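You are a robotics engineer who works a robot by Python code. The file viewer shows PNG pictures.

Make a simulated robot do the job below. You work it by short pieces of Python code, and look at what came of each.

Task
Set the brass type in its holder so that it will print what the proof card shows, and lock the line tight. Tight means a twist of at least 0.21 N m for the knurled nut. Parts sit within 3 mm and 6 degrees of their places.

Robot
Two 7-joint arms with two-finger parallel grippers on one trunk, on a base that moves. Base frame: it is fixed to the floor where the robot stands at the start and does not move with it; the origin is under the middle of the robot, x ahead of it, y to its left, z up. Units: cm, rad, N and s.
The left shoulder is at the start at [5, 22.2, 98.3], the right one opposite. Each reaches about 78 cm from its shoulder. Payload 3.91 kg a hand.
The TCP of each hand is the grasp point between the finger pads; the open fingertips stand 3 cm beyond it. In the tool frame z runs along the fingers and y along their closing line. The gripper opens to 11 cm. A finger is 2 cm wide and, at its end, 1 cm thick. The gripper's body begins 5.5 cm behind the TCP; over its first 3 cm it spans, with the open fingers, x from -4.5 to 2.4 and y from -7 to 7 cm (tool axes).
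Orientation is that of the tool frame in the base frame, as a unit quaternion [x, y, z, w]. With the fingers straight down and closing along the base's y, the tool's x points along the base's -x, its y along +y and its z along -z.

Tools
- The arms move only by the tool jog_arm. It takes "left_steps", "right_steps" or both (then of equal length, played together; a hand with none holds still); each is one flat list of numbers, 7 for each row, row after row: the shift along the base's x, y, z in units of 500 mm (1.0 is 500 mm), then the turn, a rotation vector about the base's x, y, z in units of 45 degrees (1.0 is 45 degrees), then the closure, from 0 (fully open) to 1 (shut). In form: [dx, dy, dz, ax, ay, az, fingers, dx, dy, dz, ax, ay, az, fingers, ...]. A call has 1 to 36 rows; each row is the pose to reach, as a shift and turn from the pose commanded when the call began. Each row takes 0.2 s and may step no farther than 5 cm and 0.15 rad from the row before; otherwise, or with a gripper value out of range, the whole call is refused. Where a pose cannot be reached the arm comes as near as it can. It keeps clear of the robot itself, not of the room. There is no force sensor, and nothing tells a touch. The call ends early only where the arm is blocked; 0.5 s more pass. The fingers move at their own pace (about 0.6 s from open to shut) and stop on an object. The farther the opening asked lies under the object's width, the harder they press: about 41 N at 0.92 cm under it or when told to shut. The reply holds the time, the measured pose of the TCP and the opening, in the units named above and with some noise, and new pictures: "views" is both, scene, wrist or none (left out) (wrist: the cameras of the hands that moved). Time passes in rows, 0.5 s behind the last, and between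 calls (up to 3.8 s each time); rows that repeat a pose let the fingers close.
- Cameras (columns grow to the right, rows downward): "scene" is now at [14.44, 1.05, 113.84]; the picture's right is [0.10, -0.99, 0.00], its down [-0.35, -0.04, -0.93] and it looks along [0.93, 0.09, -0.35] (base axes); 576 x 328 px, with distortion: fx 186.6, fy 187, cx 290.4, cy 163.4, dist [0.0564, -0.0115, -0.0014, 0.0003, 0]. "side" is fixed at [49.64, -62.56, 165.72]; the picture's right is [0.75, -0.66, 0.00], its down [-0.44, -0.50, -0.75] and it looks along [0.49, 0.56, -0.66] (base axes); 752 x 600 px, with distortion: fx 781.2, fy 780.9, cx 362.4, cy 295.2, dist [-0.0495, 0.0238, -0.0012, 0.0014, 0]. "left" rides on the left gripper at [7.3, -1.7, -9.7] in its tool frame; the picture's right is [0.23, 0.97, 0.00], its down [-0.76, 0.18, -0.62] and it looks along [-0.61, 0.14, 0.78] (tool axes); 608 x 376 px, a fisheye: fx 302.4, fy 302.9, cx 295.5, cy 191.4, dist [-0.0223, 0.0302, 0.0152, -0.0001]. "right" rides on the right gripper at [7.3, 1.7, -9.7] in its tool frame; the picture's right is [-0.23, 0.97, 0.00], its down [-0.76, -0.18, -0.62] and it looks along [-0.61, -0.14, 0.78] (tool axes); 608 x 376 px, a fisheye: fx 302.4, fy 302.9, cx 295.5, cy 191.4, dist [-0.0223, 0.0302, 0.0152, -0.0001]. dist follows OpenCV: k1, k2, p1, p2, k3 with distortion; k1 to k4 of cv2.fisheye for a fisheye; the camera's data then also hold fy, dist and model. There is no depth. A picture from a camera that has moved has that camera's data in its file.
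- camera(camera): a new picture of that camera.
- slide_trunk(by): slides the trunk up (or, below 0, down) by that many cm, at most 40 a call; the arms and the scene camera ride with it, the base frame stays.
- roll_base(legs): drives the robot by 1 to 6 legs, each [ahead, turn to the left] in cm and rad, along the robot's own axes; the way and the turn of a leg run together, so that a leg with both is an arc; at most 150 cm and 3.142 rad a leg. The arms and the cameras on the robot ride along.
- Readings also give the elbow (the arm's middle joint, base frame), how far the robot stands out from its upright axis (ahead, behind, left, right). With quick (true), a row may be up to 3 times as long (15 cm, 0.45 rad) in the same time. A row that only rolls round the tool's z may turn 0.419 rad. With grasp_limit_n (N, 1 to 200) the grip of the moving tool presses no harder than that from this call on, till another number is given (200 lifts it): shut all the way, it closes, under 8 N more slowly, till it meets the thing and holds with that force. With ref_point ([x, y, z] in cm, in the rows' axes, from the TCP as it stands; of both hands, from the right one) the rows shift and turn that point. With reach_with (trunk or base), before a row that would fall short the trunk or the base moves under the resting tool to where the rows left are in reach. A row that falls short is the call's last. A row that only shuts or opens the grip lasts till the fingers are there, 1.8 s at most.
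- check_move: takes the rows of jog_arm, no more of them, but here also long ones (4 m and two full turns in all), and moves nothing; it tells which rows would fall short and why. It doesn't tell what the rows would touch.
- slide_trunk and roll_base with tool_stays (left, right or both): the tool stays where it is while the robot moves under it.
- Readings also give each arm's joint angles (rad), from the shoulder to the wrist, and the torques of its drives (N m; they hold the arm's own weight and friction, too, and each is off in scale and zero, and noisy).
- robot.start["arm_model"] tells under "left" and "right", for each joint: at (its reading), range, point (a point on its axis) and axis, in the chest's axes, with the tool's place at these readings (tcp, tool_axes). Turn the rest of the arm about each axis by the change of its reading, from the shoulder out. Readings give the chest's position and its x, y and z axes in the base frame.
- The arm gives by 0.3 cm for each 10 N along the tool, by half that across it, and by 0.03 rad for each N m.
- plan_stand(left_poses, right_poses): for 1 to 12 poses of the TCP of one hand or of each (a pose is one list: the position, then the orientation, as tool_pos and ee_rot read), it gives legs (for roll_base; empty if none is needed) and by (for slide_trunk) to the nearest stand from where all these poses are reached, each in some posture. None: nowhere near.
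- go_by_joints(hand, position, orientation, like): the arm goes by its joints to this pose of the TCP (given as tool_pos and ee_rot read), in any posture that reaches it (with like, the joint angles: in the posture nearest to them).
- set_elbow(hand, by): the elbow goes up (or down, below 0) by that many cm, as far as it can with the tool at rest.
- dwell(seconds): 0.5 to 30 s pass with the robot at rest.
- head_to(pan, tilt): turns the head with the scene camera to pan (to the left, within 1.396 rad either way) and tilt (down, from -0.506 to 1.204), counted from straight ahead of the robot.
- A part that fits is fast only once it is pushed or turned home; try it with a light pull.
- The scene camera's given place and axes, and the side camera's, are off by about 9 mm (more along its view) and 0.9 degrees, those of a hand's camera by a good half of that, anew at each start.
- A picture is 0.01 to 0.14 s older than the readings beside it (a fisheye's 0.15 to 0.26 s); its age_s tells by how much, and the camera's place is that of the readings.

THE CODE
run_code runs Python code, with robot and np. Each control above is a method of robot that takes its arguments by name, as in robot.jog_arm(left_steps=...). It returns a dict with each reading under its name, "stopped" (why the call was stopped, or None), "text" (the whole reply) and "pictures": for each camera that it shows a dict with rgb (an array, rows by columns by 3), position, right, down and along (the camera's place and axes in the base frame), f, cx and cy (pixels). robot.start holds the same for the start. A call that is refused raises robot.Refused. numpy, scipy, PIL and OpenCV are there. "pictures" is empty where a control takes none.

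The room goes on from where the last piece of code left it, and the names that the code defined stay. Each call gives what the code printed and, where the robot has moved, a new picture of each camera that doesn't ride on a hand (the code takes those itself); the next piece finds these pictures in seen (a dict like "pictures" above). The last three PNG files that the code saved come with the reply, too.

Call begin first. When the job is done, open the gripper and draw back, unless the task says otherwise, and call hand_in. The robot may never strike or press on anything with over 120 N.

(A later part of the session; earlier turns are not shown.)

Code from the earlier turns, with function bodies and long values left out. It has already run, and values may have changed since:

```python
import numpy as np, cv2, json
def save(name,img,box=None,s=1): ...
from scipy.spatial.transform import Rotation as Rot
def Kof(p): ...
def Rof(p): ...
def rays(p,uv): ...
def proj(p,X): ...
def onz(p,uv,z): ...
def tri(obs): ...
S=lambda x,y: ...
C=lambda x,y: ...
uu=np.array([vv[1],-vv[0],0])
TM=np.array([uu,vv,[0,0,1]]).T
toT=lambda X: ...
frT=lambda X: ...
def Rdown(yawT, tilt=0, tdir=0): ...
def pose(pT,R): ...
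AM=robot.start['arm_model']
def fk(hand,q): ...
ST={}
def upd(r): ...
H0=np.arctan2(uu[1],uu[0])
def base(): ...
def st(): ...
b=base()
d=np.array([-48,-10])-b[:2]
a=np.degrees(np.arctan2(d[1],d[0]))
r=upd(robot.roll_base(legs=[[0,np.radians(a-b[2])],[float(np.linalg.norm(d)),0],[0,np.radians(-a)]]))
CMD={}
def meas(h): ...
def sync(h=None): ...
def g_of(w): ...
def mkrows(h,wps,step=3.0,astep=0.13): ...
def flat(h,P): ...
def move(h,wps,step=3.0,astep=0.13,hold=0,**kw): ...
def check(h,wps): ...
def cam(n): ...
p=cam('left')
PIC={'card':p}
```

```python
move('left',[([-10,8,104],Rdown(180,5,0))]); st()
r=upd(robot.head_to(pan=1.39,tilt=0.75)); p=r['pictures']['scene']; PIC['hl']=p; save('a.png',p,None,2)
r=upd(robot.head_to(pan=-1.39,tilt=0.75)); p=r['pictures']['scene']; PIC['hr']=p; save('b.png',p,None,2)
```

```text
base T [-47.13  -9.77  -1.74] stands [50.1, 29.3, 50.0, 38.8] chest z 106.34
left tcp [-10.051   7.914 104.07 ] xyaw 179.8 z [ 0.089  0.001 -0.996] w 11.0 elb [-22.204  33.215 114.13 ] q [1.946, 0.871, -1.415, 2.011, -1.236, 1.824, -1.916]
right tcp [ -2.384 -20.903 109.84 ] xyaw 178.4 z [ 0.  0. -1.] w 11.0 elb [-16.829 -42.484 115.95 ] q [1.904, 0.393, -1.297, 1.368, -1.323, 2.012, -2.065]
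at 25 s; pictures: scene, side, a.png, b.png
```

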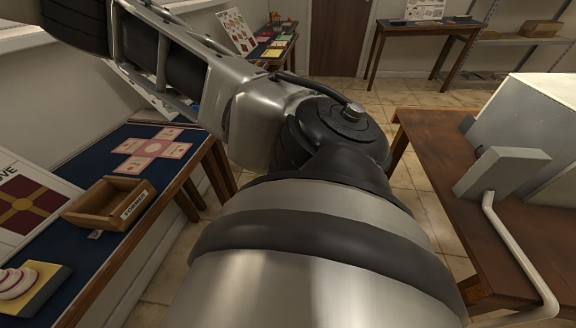

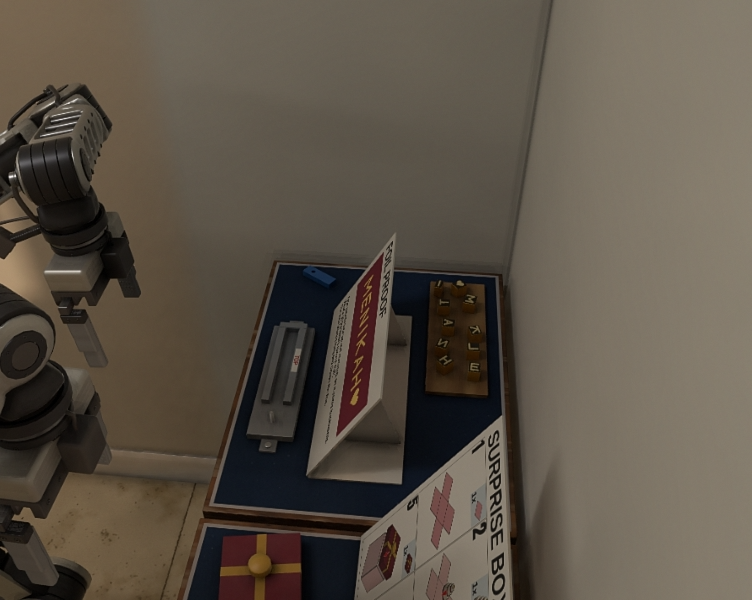

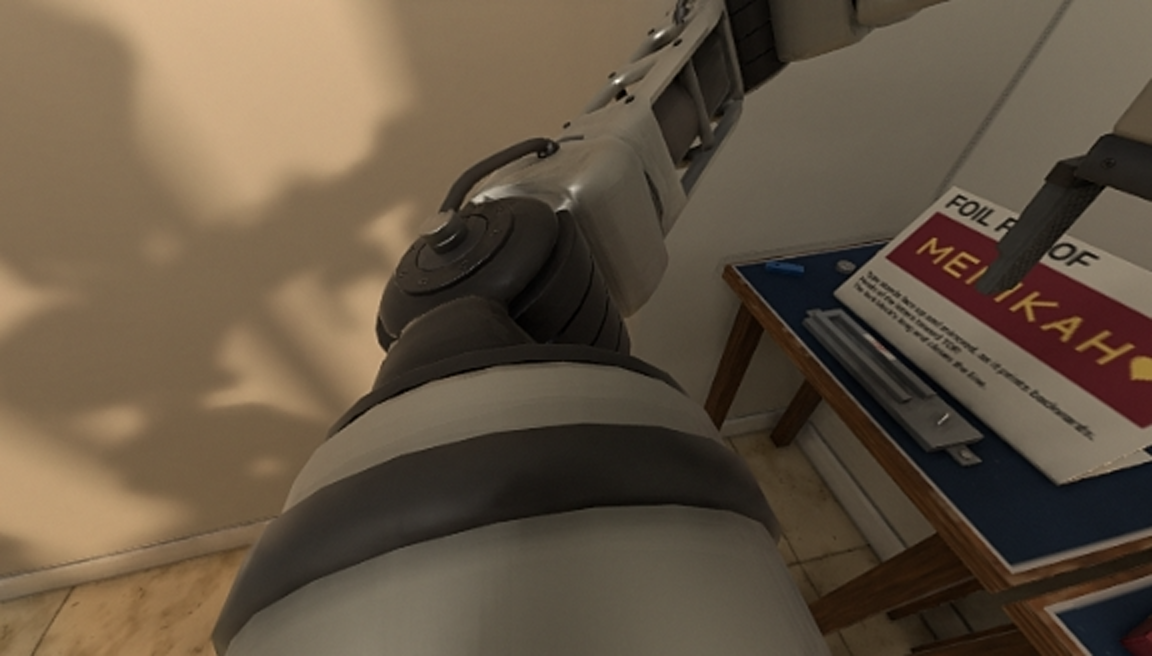

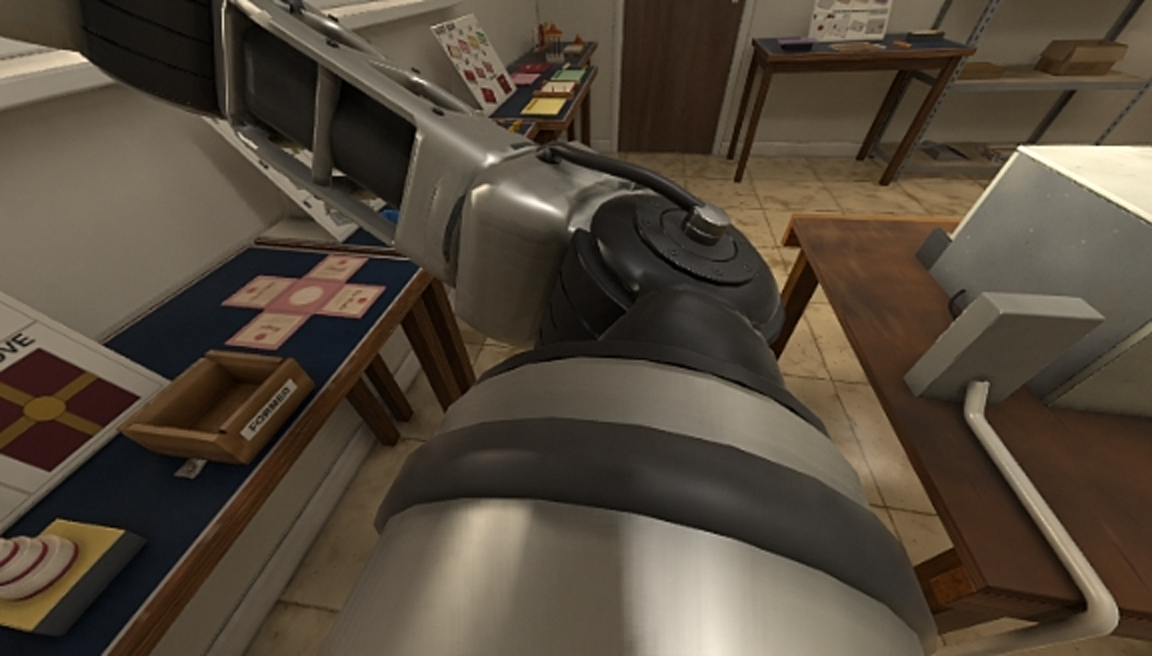

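```python
print(toT(onz(PIC['hr'],[(398,108),(488,297)],76)))
print(toT(onz(PIC['hl'],[(0,302),(130,272)],0)))
r=upd(robot.slide_trunk(by=10)); sync(); st()
move('left',[([-12,0,98],Rdown(180,0,0))]); st()
r=upd(robot.set_elbow(hand='left',by=-15)); print(r['text']); st()
```

```text
[[ -78.899 -108.366   76.   ]
 [ -75.787  -33.825   76.   ]]
[[-177.455   53.901    0.   ]
 [-120.837   54.807    0.   ]]
base T [-47.12  -9.77  -1.74] stands [50.1, 29.3, 50.0, 38.8] chest z 116.23
left tcp [-10.073   7.935 114.12 ] xyaw -179.9 z [ 0.089 -0.    -0.996] w 11.0 elb [-22.433  33.483 124.29 ] q [1.963, 0.873, -1.435, 2.009, -1.229, 1.815, -1.922]
right tcp [ -2.229 -20.898 119.72 ] xyaw 178.4 z [ 0.  0. -1.] w 11.0 elb [-16.918 -42.36  126.03 ] q [1.906, 0.391, -1.3, 1.368, -1.321, 2.012, -2.065]
base T [-47.13  -9.77  -1.74] stands [50.1, 29.3, 44.8, 38.9] chest z 116.64
left tcp [-11.908   0.     97.91 ] xyaw 179.8 z [-0.004 -0.002 -1.   ] w 11.0 elb [-16.693  28.54  118.16 ] q [1.639, 0.658, -1.632, 2.107, -1.532, 1.527, -1.672]
right tcp [ -2.265 -20.863 119.82 ] xyaw 178.4 z [ 0.  0. -1.] w 11.0 elb [-16.689 -42.259 126.32 ] q [1.899, 0.396, -1.302, 1.377, -1.325, 2.005, -2.063]
t: 30.0
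left_tool_pos: [64.16, 4.27, 97.96]
left_ee_rot: [0.4, 0.916, 0.0, -0.003]
left_gripper_width: 11.0
left_joint angles: [1.112, 0.553, -1.042, 2.107, -1.784, 1.99, -1.712]
left_joint torques: [10.15, -0.17, 6.41, 1.08, -0.05, 0.03, -0.07]
left_elbow: [79.36, 26.3, 105.36]
left hand out of reach, approached as far as the arm can: row 1
right_tool_pos: [55.43, -17.0, 119.83]
right_ee_rot: [0.412, 0.911, 0.0, 0.0]
right_gripper_width: 11.0
right_joint angles: [1.902, 0.393, -1.299, 1.37, -1.325, 2.012, -2.065]
right_joint torques: [12.73, 1.33, 4.81, -0.82, -0.08, -0.05, 0.04]
right_elbow: [29.8, -21.14, 126.29]
trunk travel left (down, up): [-40.5, 7.7]
robot x, y, heading: [32.99, 23.39, -0.852]
stands out: [50.1, 29.3, 43.3, 38.8]
chest position: [32.85, 23.77, 116.33]
chest axes: [[0.6606, -0.7507, -0.0001], [0.7507, 0.6606, 0.0], [0.0001, -0.0001, 1.0]]
head pan, tilt: [-1.388, 0.75]
base T [-47.12  -9.77  -1.74] stands [50.1, 29.3, 43.3, 38.8] chest z 116.33
left tcp [-11.895   0.029  97.96 ] xyaw 179.9 z [-0.006 -0.002 -1.   ] w 11.0 elb [-17.675  26.162 105.36 ] q [1.112, 0.553, -1.042, 2.107, -1.784, 1.99, -1.712]
right tcp [ -2.266 -20.849 119.83 ] xyaw 178.4 z [ 0.  0. -1.] w 11.0 elb [-16.689 -42.436 126.29 ] q [1.902, 0.393, -1.299, 1.37, -1.325, 2.012, -2.065]
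at 30 s; pictures: scene, side
```

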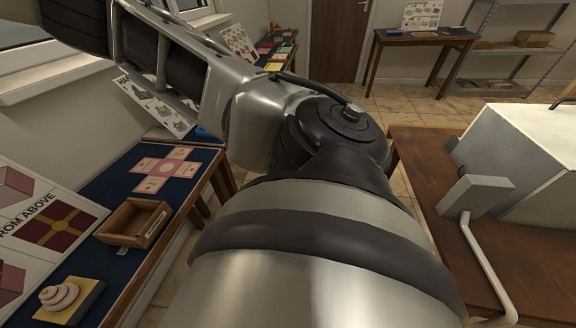

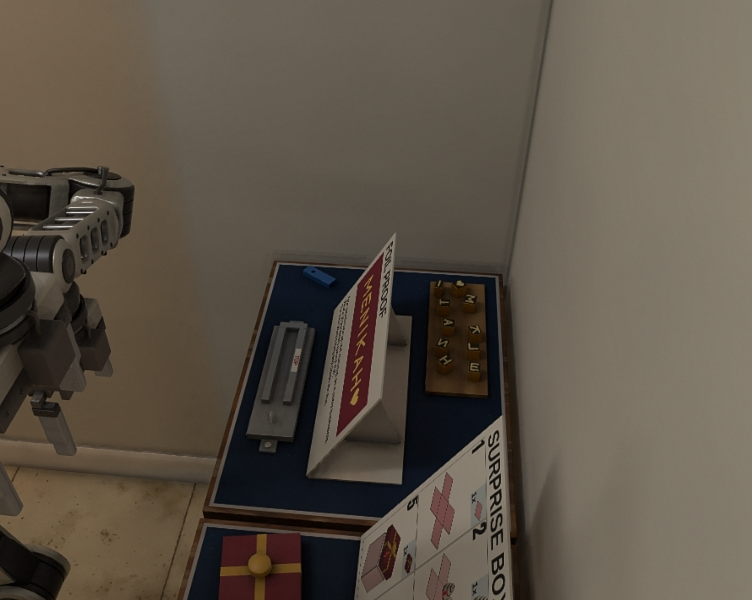

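```python
r=upd(robot.head_to(pan=0.1,tilt=1.2)); p=r['pictures']['scene']; PIC['hd']=p; save('a.png',p,None,2.5)
sync()
move('left',[([-12,0,98],Rdown(180,20,180))]); st()
p=cam('left'); PIC['base']=p; save('b.png',p,None,2.5)
```

```text
base T [-47.12  -9.77  -1.74] stands [50.1, 29.3, 42.8, 38.8] chest z 116.3
left tcp [-11.999  -0.039  98.01 ] xyaw 179.8 z [-0.342  0.006 -0.94 ] w 11.0 elb [-16.524  25.652 108.61 ] q [1.25, 0.55, -1.192, 1.852, -1.433, 1.937, -1.787]
right tcp [ -2.243 -20.884 119.78 ] xyaw 178.4 z [ 0.  0. -1.] w 11.0 elb [-16.808 -42.285 126.15 ] q [1.902, 0.393, -1.299, 1.37, -1.325, 2.012, -2.065]
at 33 s; pictures: scene, side, a.png, b.png
```

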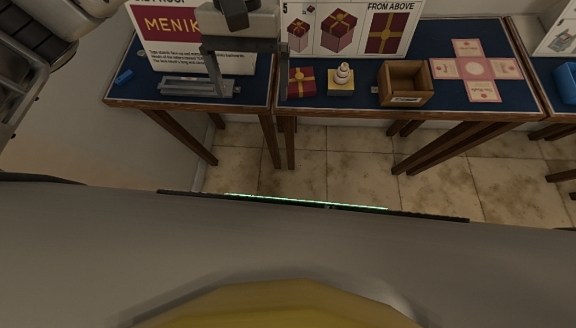

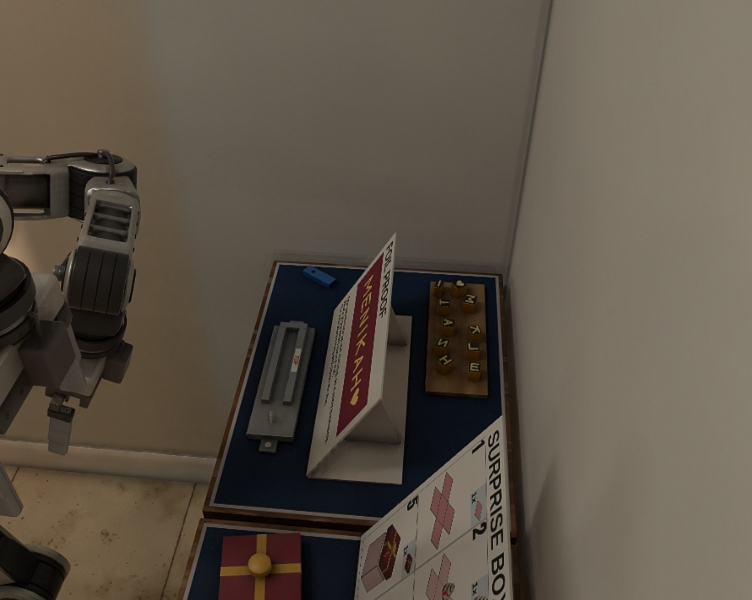

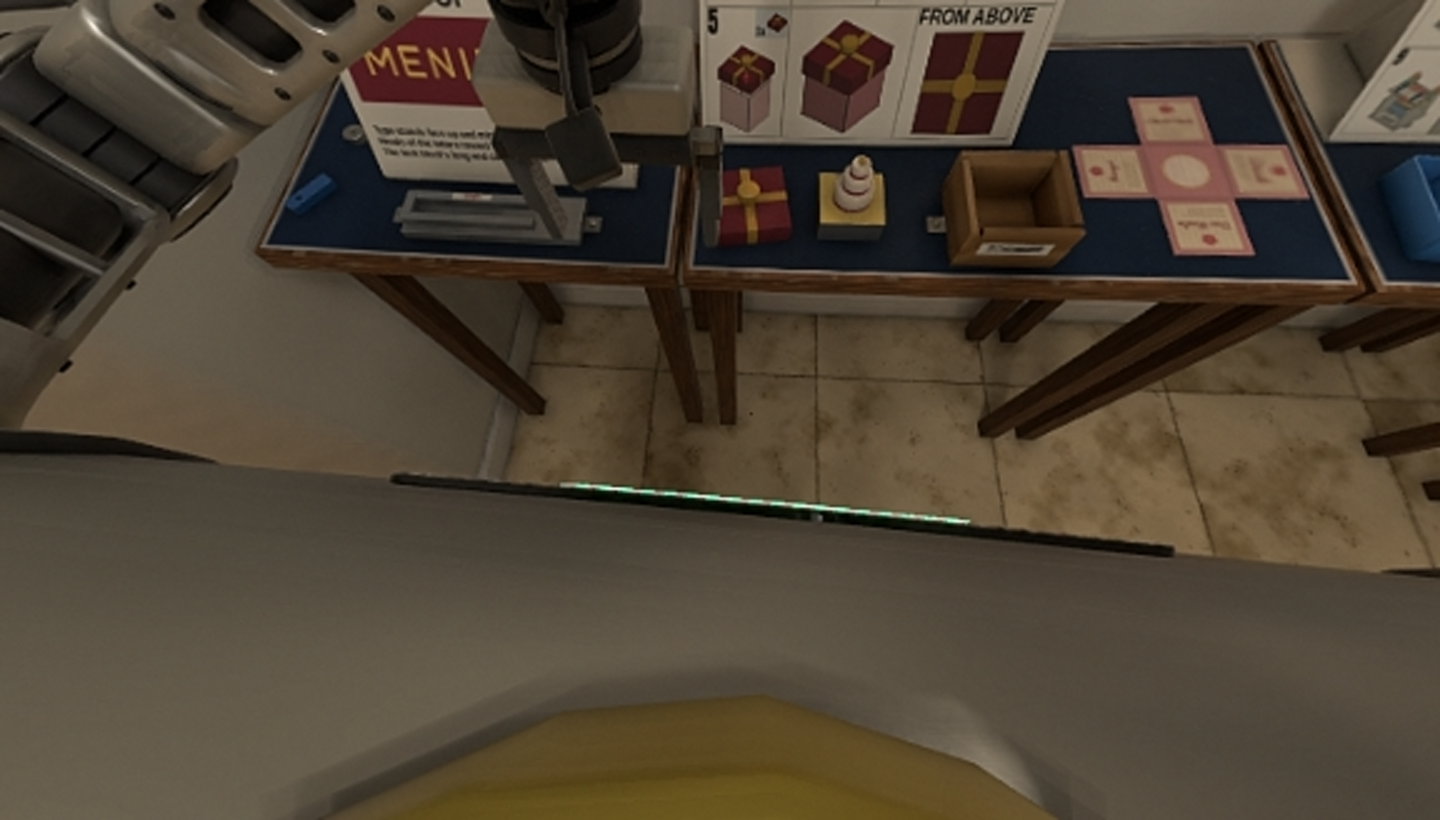

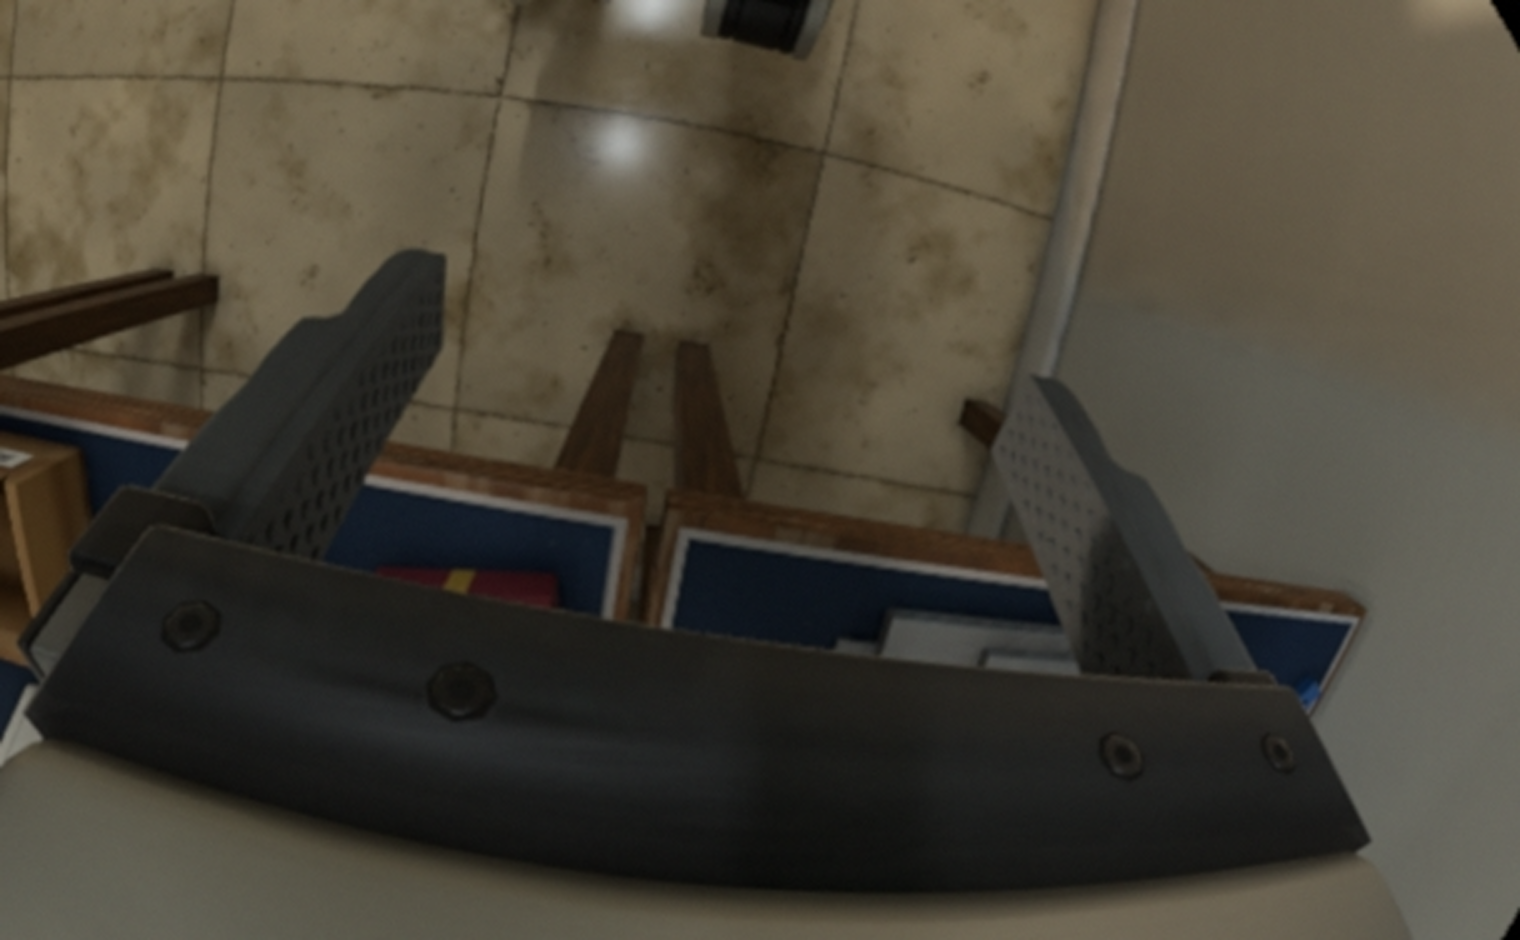

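```python
p=PIC['base']
print('legs',toT(onz(p,np.array([(615,330),(643,334),(678,340),(708,344),(965,400)])/2.5,0)))
print('legs head',toT(onz(PIC['hd'],np.array([(686,421),(703,422),(720,424),(736,424),(543,414)])/2.5,0)))
def toB(X):
    x,y,h=ST['robot x, y, heading']; return (np.array(X)-[x,y,0])@Rot.from_euler('z',h).as_matrix()
for z in(6,9,12): print('wheel',z,toB(onz(p,np.array([(703,35),(805,57)])/2.5,z)))
print('wall',toT(onz(p,np.array([(1052,216),(1100,5)])/2.5,0)))
print(toB(tri([(seen['side'],(68,565)),(p,(805/2.5,57/2.5))])[0]))
```

```text
legs [[ 0.79  -7.597  0.   ]
 [ 0.639 -3.463  0.   ]
 [ 0.569  1.721  0.   ]
 [ 0.319  6.138  0.   ]
 [ 0.465 47.426  0.   ]]
legs head [[ 6.091  5.148  0.   ]
 [ 6.137  0.32   0.   ]
 [ 5.884 -4.524  0.   ]
 [ 6.207 -9.034 -0.   ]
 [ 5.296 45.597  0.   ]]
wheel 6 [[ 4.299  6.024  6.   ]
 [ 3.742 20.109  6.   ]]
wheel 9 [[ 5.082  6.107  9.   ]
 [ 4.541 19.784  9.   ]]
wheel 12 [[ 5.865  6.19  12.   ]
 [ 5.34  19.459 12.   ]]
wall [[-31.695  54.276   0.   ]
 [-69.025  55.182  -0.   ]]
[15.088 16.697 43.636]
at 33 s; pictures: none, as the robot has not moved
```

```python
p=cam('left'); print({k:v for k,v in p.items() if k!='rgb'}); print({k:v for k,v in PIC['base'].items() if k!='rgb'}); PIC['base2']=p; save('a.png',p,None,2.5)
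move('left',[([-12,0,98],Rdown(180,45,180))]); upd(robot.dwell(seconds=0.6)); st()
p=cam('left'); PIC['base3']=p; save('b.png',p,None,2.5)
```

```text
{'position': array([ 60.31,   5.68, 109.5 ]), 'right': array([0.571, 0.817, 0.082]), 'down': array([ 0.759, -0.564,  0.326]), 'along': array([ 0.312, -0.124, -0.942]), 'f': 302.4, 'cx': 295.5, 'cy': 191.4, 'fy': 302.9, 'dist': array([-0.022,  0.03 ,  0.015, -0.   ]), 'model': 'fisheye', 'age_s': 0.216}
{'position': array([ 60.31,   5.68, 109.5 ]), 'right': array([0.571, 0.817, 0.082]), 'down': array([ 0.759, -0.564,  0.326]), 'along': array([ 0.312, -0.124, -0.942]), 'f': 302.4, 'cx': 295.5, 'cy': 191.4, 'fy': 302.9, 'dist': array([-0.022,  0.03 ,  0.015, -0.   ]), 'model': 'fisheye', 'age_s': 0.216}
base T [-47.13  -9.77  -1.74] stands [54.2, 29.3, 40.8, 38.8] chest z 116.32
left tcp [-11.879  -0.027  98.15 ] xyaw 179.9 z [-0.704  0.007 -0.71 ] w 11.0 elb [-14.661  24.014 111.42 ] q [1.386, 0.485, -1.461, 1.513, -1.025, 1.948, -1.953]
right tcp [ -2.273 -20.857 119.82 ] xyaw 178.4 z [ 0.  0. -1.] w 11.0 elb [-16.702 -42.274 126.04 ] q [1.904, 0.391, -1.297, 1.368, -1.323, 2.012, -2.065]
at 35 s; pictures: scene, side, a.png, b.png
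```

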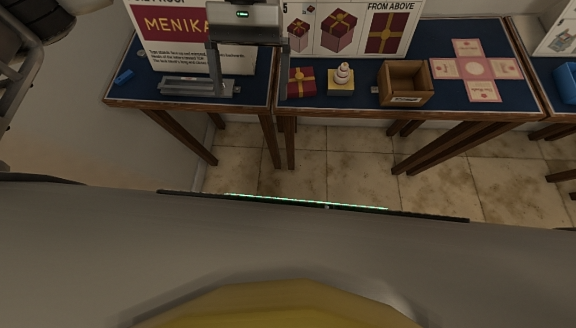

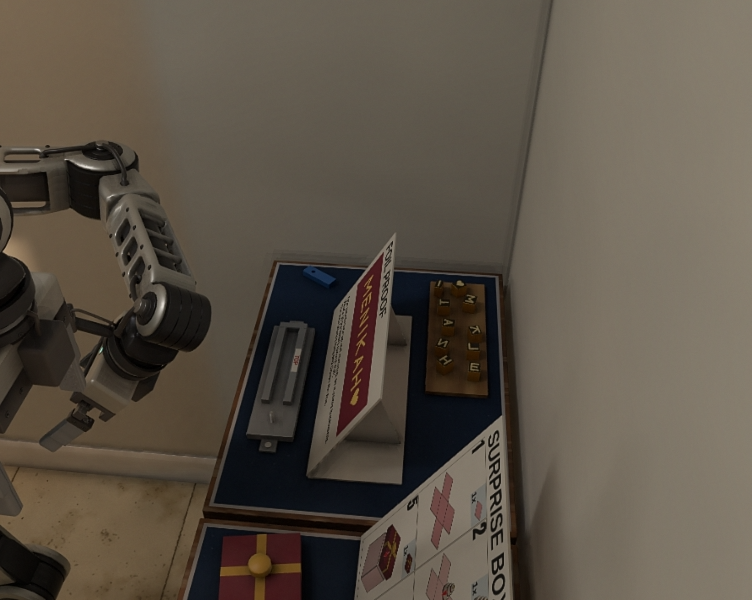

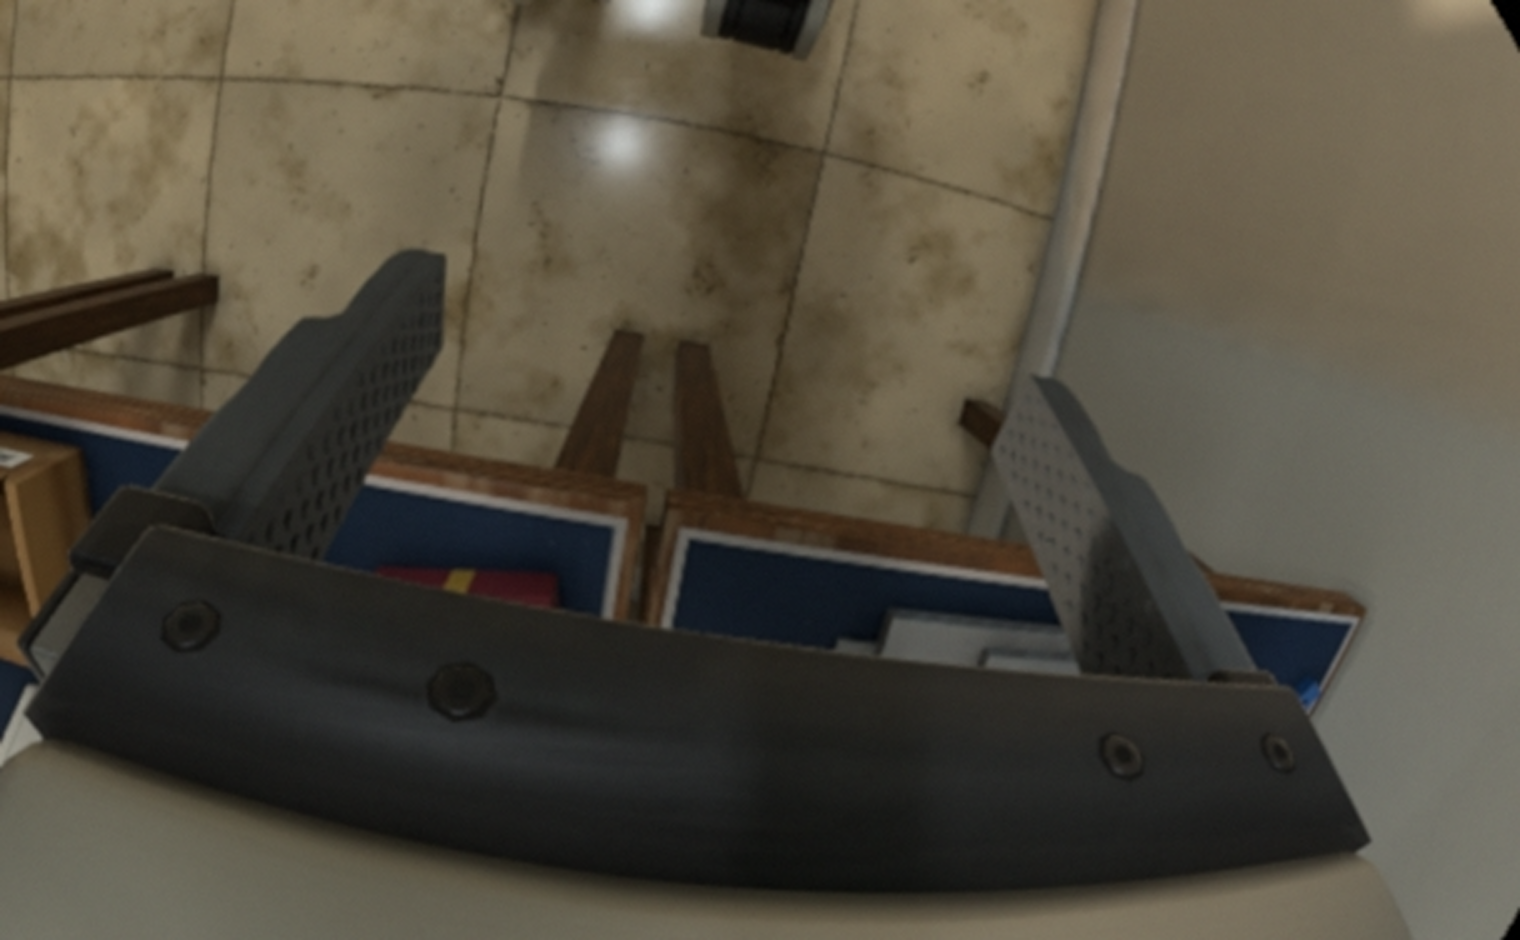

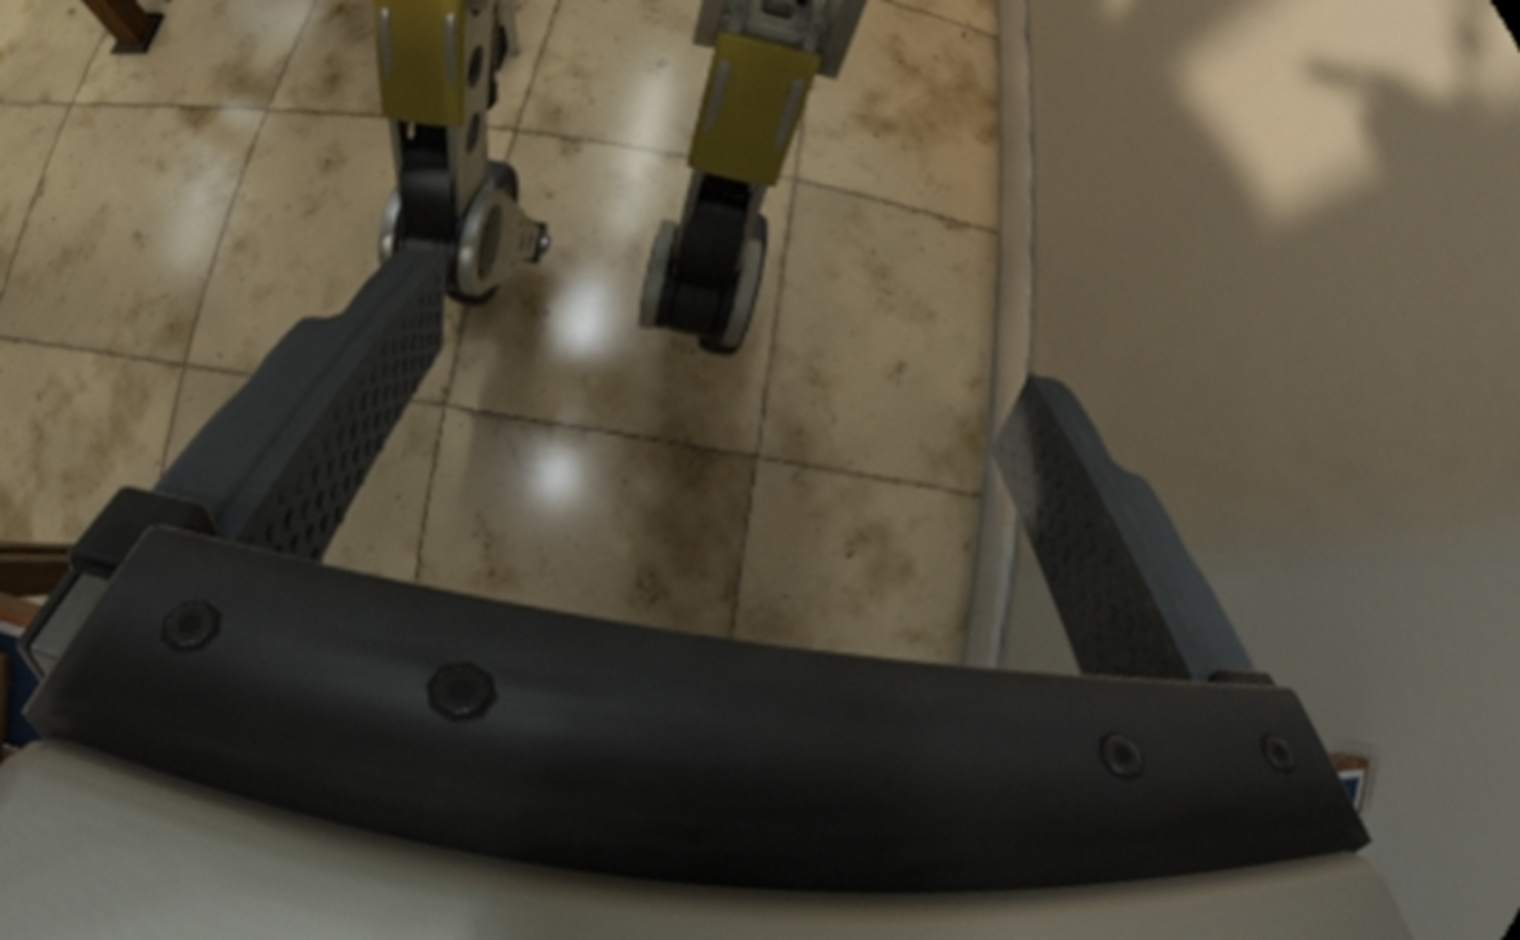

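```python
move('left',[([-13,-3,99],Rdown(180,0,0))]); st()
print(toB(ST['left_elbow']))
b=base(); d=np.array([-28,0])-b[:2]; a=np.arctan2(d[1],d[0]); c=np.linalg.norm(d)
L=c/(2*np.sin(a))*2*a
upd(robot.head_to(pan=0.9,tilt=0.7))
r=upd(robot.roll_base(legs=[[0,float(2*a-np.radians(b[2]))],[float(L),float(-2*a)],[0,float(np.radians(-30))]])); sync(); print(r['text']); st()
```

```text
base T [-47.13  -9.77  -1.74] stands [50.1, 29.3, 42.0, 38.9] chest z 116.81
left tcp [-13.018  -2.955  99.14 ] xyaw 179.9 z [ 0.006  0.001 -1.   ] w 11.0 elb [-15.015  25.381 117.4  ] q [1.587, 0.559, -1.539, 2.1, -1.546, 1.6, -1.574]
right tcp [ -2.279 -20.864 119.82 ] xyaw 178.4 z [ 0.  0. -1.] w 11.0 elb [-16.797 -42.377 125.87 ] q [1.895, 0.398, -1.3, 1.382, -1.326, 2.005, -2.061]
[ 31.034  36.108 117.4  ]
t: 45.2
left_tool_pos: [68.25, -15.49, 99.06]
left_ee_rot: [0.615, 0.788, 0.0, 0.001]
left_gripper_width: 11.0
left_joint angles: [1.585, 0.557, -1.538, 2.096, -1.545, 1.6, -1.574]
left_joint torques: [9.86, -0.05, 6.75, -0.44, 0.03, -0.05, -0.06]
left_elbow: [95.48, -6.34, 117.25]
right_tool_pos: [53.47, -30.3, 119.77]
right_ee_rot: [0.625, 0.781, 0.0, 0.0]
right_gripper_width: 11.0
right_joint angles: [1.894, 0.398, -1.3, 1.382, -1.328, 2.005, -2.061]
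right_joint torques: [13.29, 0.42, 5.07, -1.32, -0.04, 0.02, -0.03]
right_elbow: [29.08, -21.55, 126.33]
trunk travel left (down, up): [-41.0, 7.3]
robot x, y, heading: [53.16, 16.32, -1.348]
stands out: [50.1, 29.3, 41.9, 38.9]
chest position: [53.22, 16.38, 116.74]
chest axes: [[0.219, -0.9757, -0.0001], [0.9757, 0.219, 0.0], [0.0001, -0.0001, 1.0]]
head pan, tilt: [0.899, 0.7]
base T [-28.21   0.18 -30.16] stands [50.1, 29.3, 41.9, 38.9] chest z 116.74
left tcp [  5.359 -10.433  99.06 ] xyaw 151.1 z [ 0.002  0.    -1.   ] w 11.0 elb [ 17.204  15.737 117.25 ] q [1.585, 0.557, -1.538, 2.096, -1.545, 1.6, -1.574]
right tcp [  6.138 -31.342 119.77 ] xyaw 149.7 z [ 0.  0. -1.] w 11.0 elb [-16.879 -43.243 126.33 ] q [1.894, 0.398, -1.3, 1.382, -1.328, 2.005, -2.061]
at 45 s; pictures: scene, side
```

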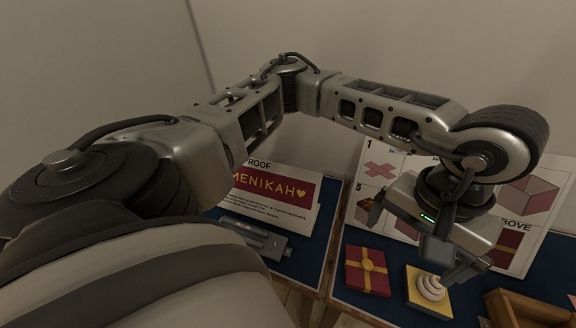

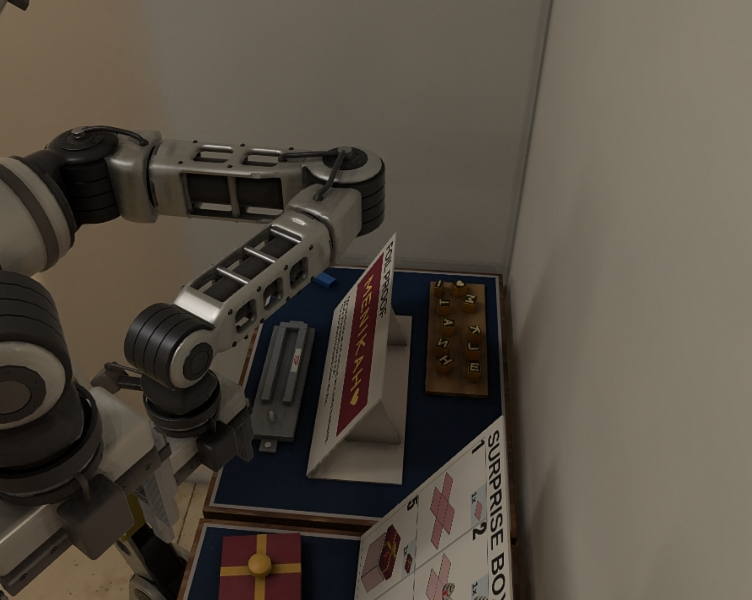

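```python
def yaw_of(R):
    R=TM.T@R; return np.degrees(np.arctan2(R[1,0],R[0,0]))
CUR={'yaw':yaw_of(CMD['left'][1])-360,'tv':np.zeros(2)}
def Rtv(yaw,tv):
    t=np.hypot(*tv); return Rdown(yaw,t,np.degrees(np.arctan2(tv[1],tv[0])) if t>0 else 0)
def pos(h='left'): return toT(CMD[h][0])
def goto(p=None,yaw=None,tv=None,w=None,seg=12,step=3.0,astep=0.13,hold=0,**kw):
    p0=pos(); p=p0 if p is None else np.array([a if a is not None else b for a,b in zip(p,p0)],float)
    y0=CUR['yaw']; yaw=y0 if yaw is None else yaw; t0=CUR['tv']; tv=t0 if tv is None else np.array(tv,float)
    n=max(1,int(np.ceil(np.linalg.norm(p-p0)/seg)),int(np.ceil(abs(yaw-y0)/100)))
    for i in range(1,n+1):
        f=i/n; y=y0+(yaw-y0)*f; t=t0+(tv-t0)*f
        r=move('left',[(p0+(p-p0)*f,Rtv(y,t),w)],step=step,astep=astep,hold=hold if i==n else 0,**kw)
        CUR['yaw']=y; CUR['tv']=t
        if 'out of reach' in r['text'] or 'short' in r['text']:
            print(r['text']); sync('left'); CUR['yaw']+= (yaw_of(CMD['left'][1])-y+180)%360-180; raise RuntimeError('reach')
        if toT(ST['left_elbow'])[1]>45.5: st(); raise RuntimeError('elbow near wall')
    return r
def trunk(z,stay=True):
    by=z-ST['chest position'][2]
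    if abs(by)<0.8: return
    kw={'tool_stays':'left'} if stay else {}
    r=upd(robot.slide_trunk(by=float(by),**kw)); sync()
    return r
def sl():
    R=TM.T@meas('left')[1]
    print('tcp',toT(ST['left_tool_pos']),'yaw %.1f'%yaw_of(meas('left')[1]),'z',R[:,2],'w',ST['left_gripper_width'],'elb',toT(ST['left_elbow']).round(1),'q',ST['left_joint angles'],'chest',ST['chest position'][2])
VIEWS=[]
def snap(tag='',h='left',n=1):
    ims=[];P=[];Q=[];CP=[];CR=[]
    for i in range(n):
        r=upd(robot.dwell(seconds=0.5)); r2=robot.camera(camera=h); p=r2['pictures'][h]
        ims.append(p['rgb'].astype(np.float32)); P.append(r[h+'_tool_pos']); Q.append(r[h+'_ee_rot']); CP.append(p['position']); CR.append(Rof(p))
    p=dict(p); p['rgb']=np.clip(np.mean(ims,0)+.5,0,255).astype(np.uint8); p['tag']=tag; p['hand']=h
    p['tp']=np.mean(P,0); p['tR']=Rot.from_quat(Q).mean().as_matrix(); p['cmd']=[CMD[h][0].copy(),CMD[h][1].copy()]; p['w']=ST[h+'_gripper_width']
    p['allP']=np.array(P); p['allCP']=np.array(CP); p['allCR']=np.array(CR); p['q']=ST[h+'_joint angles']
    VIEWS.append(p); return p
trunk(122); sl()
goto([9,8,94],yaw=-160); sl()
goto([8,22,90],yaw=-90); sl()
p=snap('holder',n=4); print(p['allP'],p['allCP'],p['cmd'][0]); print(robot.camera(camera='left')['text'])
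save('a.png',p,None,2.5)
```

```text
tcp [  5.245 -10.395  98.96 ] yaw 151.1 z [ 0.002  0.002 -1.   ] w 11.0 elb [ 17.3  15.7 119.8] q [1.494, 0.555, -1.625, 2.089, -1.677, 1.524, -1.578] chest 121.85
tcp [ 9.012  8.074 94.21 ] yaw -159.9 z [ 0.002 -0.003 -1.   ] w 11.0 elb [  9.8  36.4 119.4] q [1.349, 1.295, -1.721, 2.403, -1.888, 1.372, -1.117] chest 122.05
tcp [ 8.175 21.99  90.21 ] yaw -89.6 z [-0.001 -0.002 -1.   ] w 11.0 elb [ -2.1  45.  123.6] q [1.147, 1.813, -1.81, 2.409, -2.021, 1.072, -0.337] chest 122.05
[[93.89  4.5  90.23]
 [93.89  4.49 90.23]
 [93.89  4.49 90.23]
 [93.89  4.49 90.23]] [[89.6  -1.67 99.9 ]
 [89.6  -1.68 99.9 ]
 [89.6  -1.68 99.9 ]
 [89.6  -1.68 99.9 ]] [93.798  4.665 90.   ]
taken
at 54 s; pictures: scene, side, a.png
```

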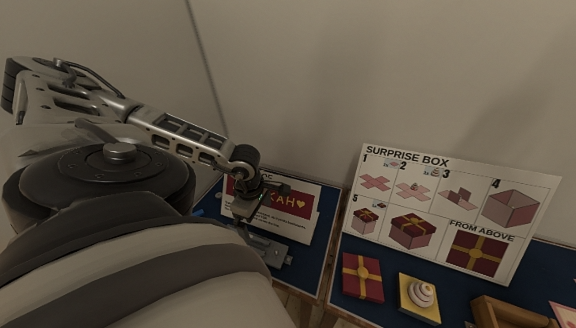

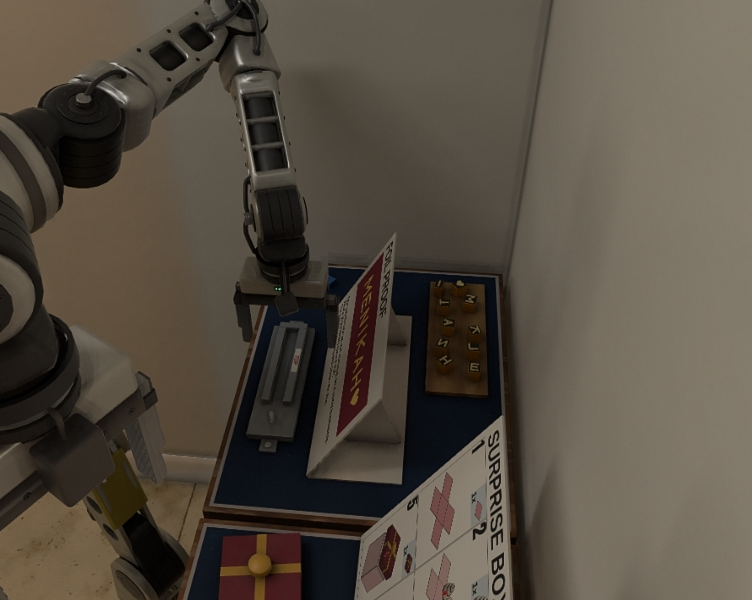

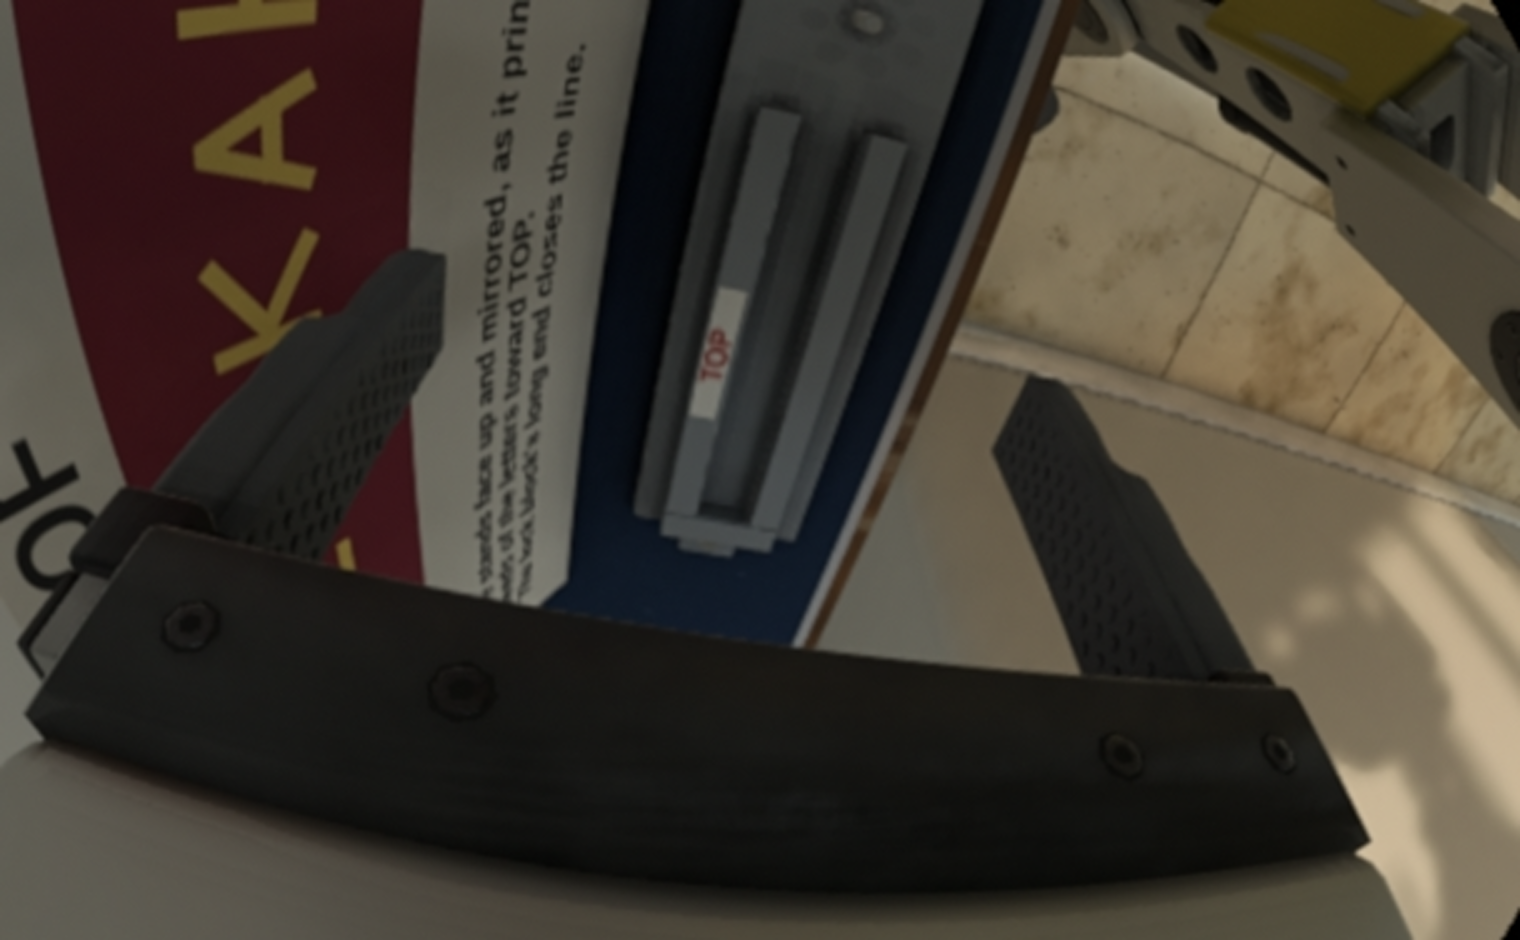

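```python
goto([7,20,90],w=6)
r=upd(robot.set_elbow(hand='left',by=-18)); sl()
goto([6,20,90],w=6); sl()
FV=[]
for w in [11,8,5,3,1.5,0]:
    goto(w=w,hold=3); p=snap('fing',n=2); FV.append(p); print(w,p['w'])
sl()
im=np.vstack([np.hstack([FV[i+j]['rgb'][60:290,100:500] for j in range(2)]) for i in(0,2,4)])
save('a.png',np.clip((im/255.)**0.6*255,0,255).astype(np.uint8),None,2)
```

```text
tcp [ 7.104 20.105 90.05 ] yaw -89.9 z [ 0.003  0.001 -1.   ] w 6.03 elb [ -4.2  45.4 117. ] q [1.958, 1.901, -2.505, 2.452, -2.1, 1.323, -0.363] chest 121.79
tcp [ 6.043 19.904 90.24 ] yaw -89.9 z [ 0.003  0.001 -1.   ] w 6.03 elb [ -4.7  45.5 117. ] q [1.937, 1.916, -2.508, 2.484, -2.129, 1.325, -0.342] chest 121.79
11 10.99
8 7.96
5 4.98
3 2.99
1.5 1.51
0 0.0
tcp [ 6.057 19.904 90.24 ] yaw -89.9 z [ 0.003  0.001 -1.   ] w 0.0 elb [ -4.7  45.5 117. ] q [1.937, 1.916, -2.508, 2.484, -2.128, 1.325, -0.342] chest 121.79
at 71 s; pictures: scene, side, a.png
```

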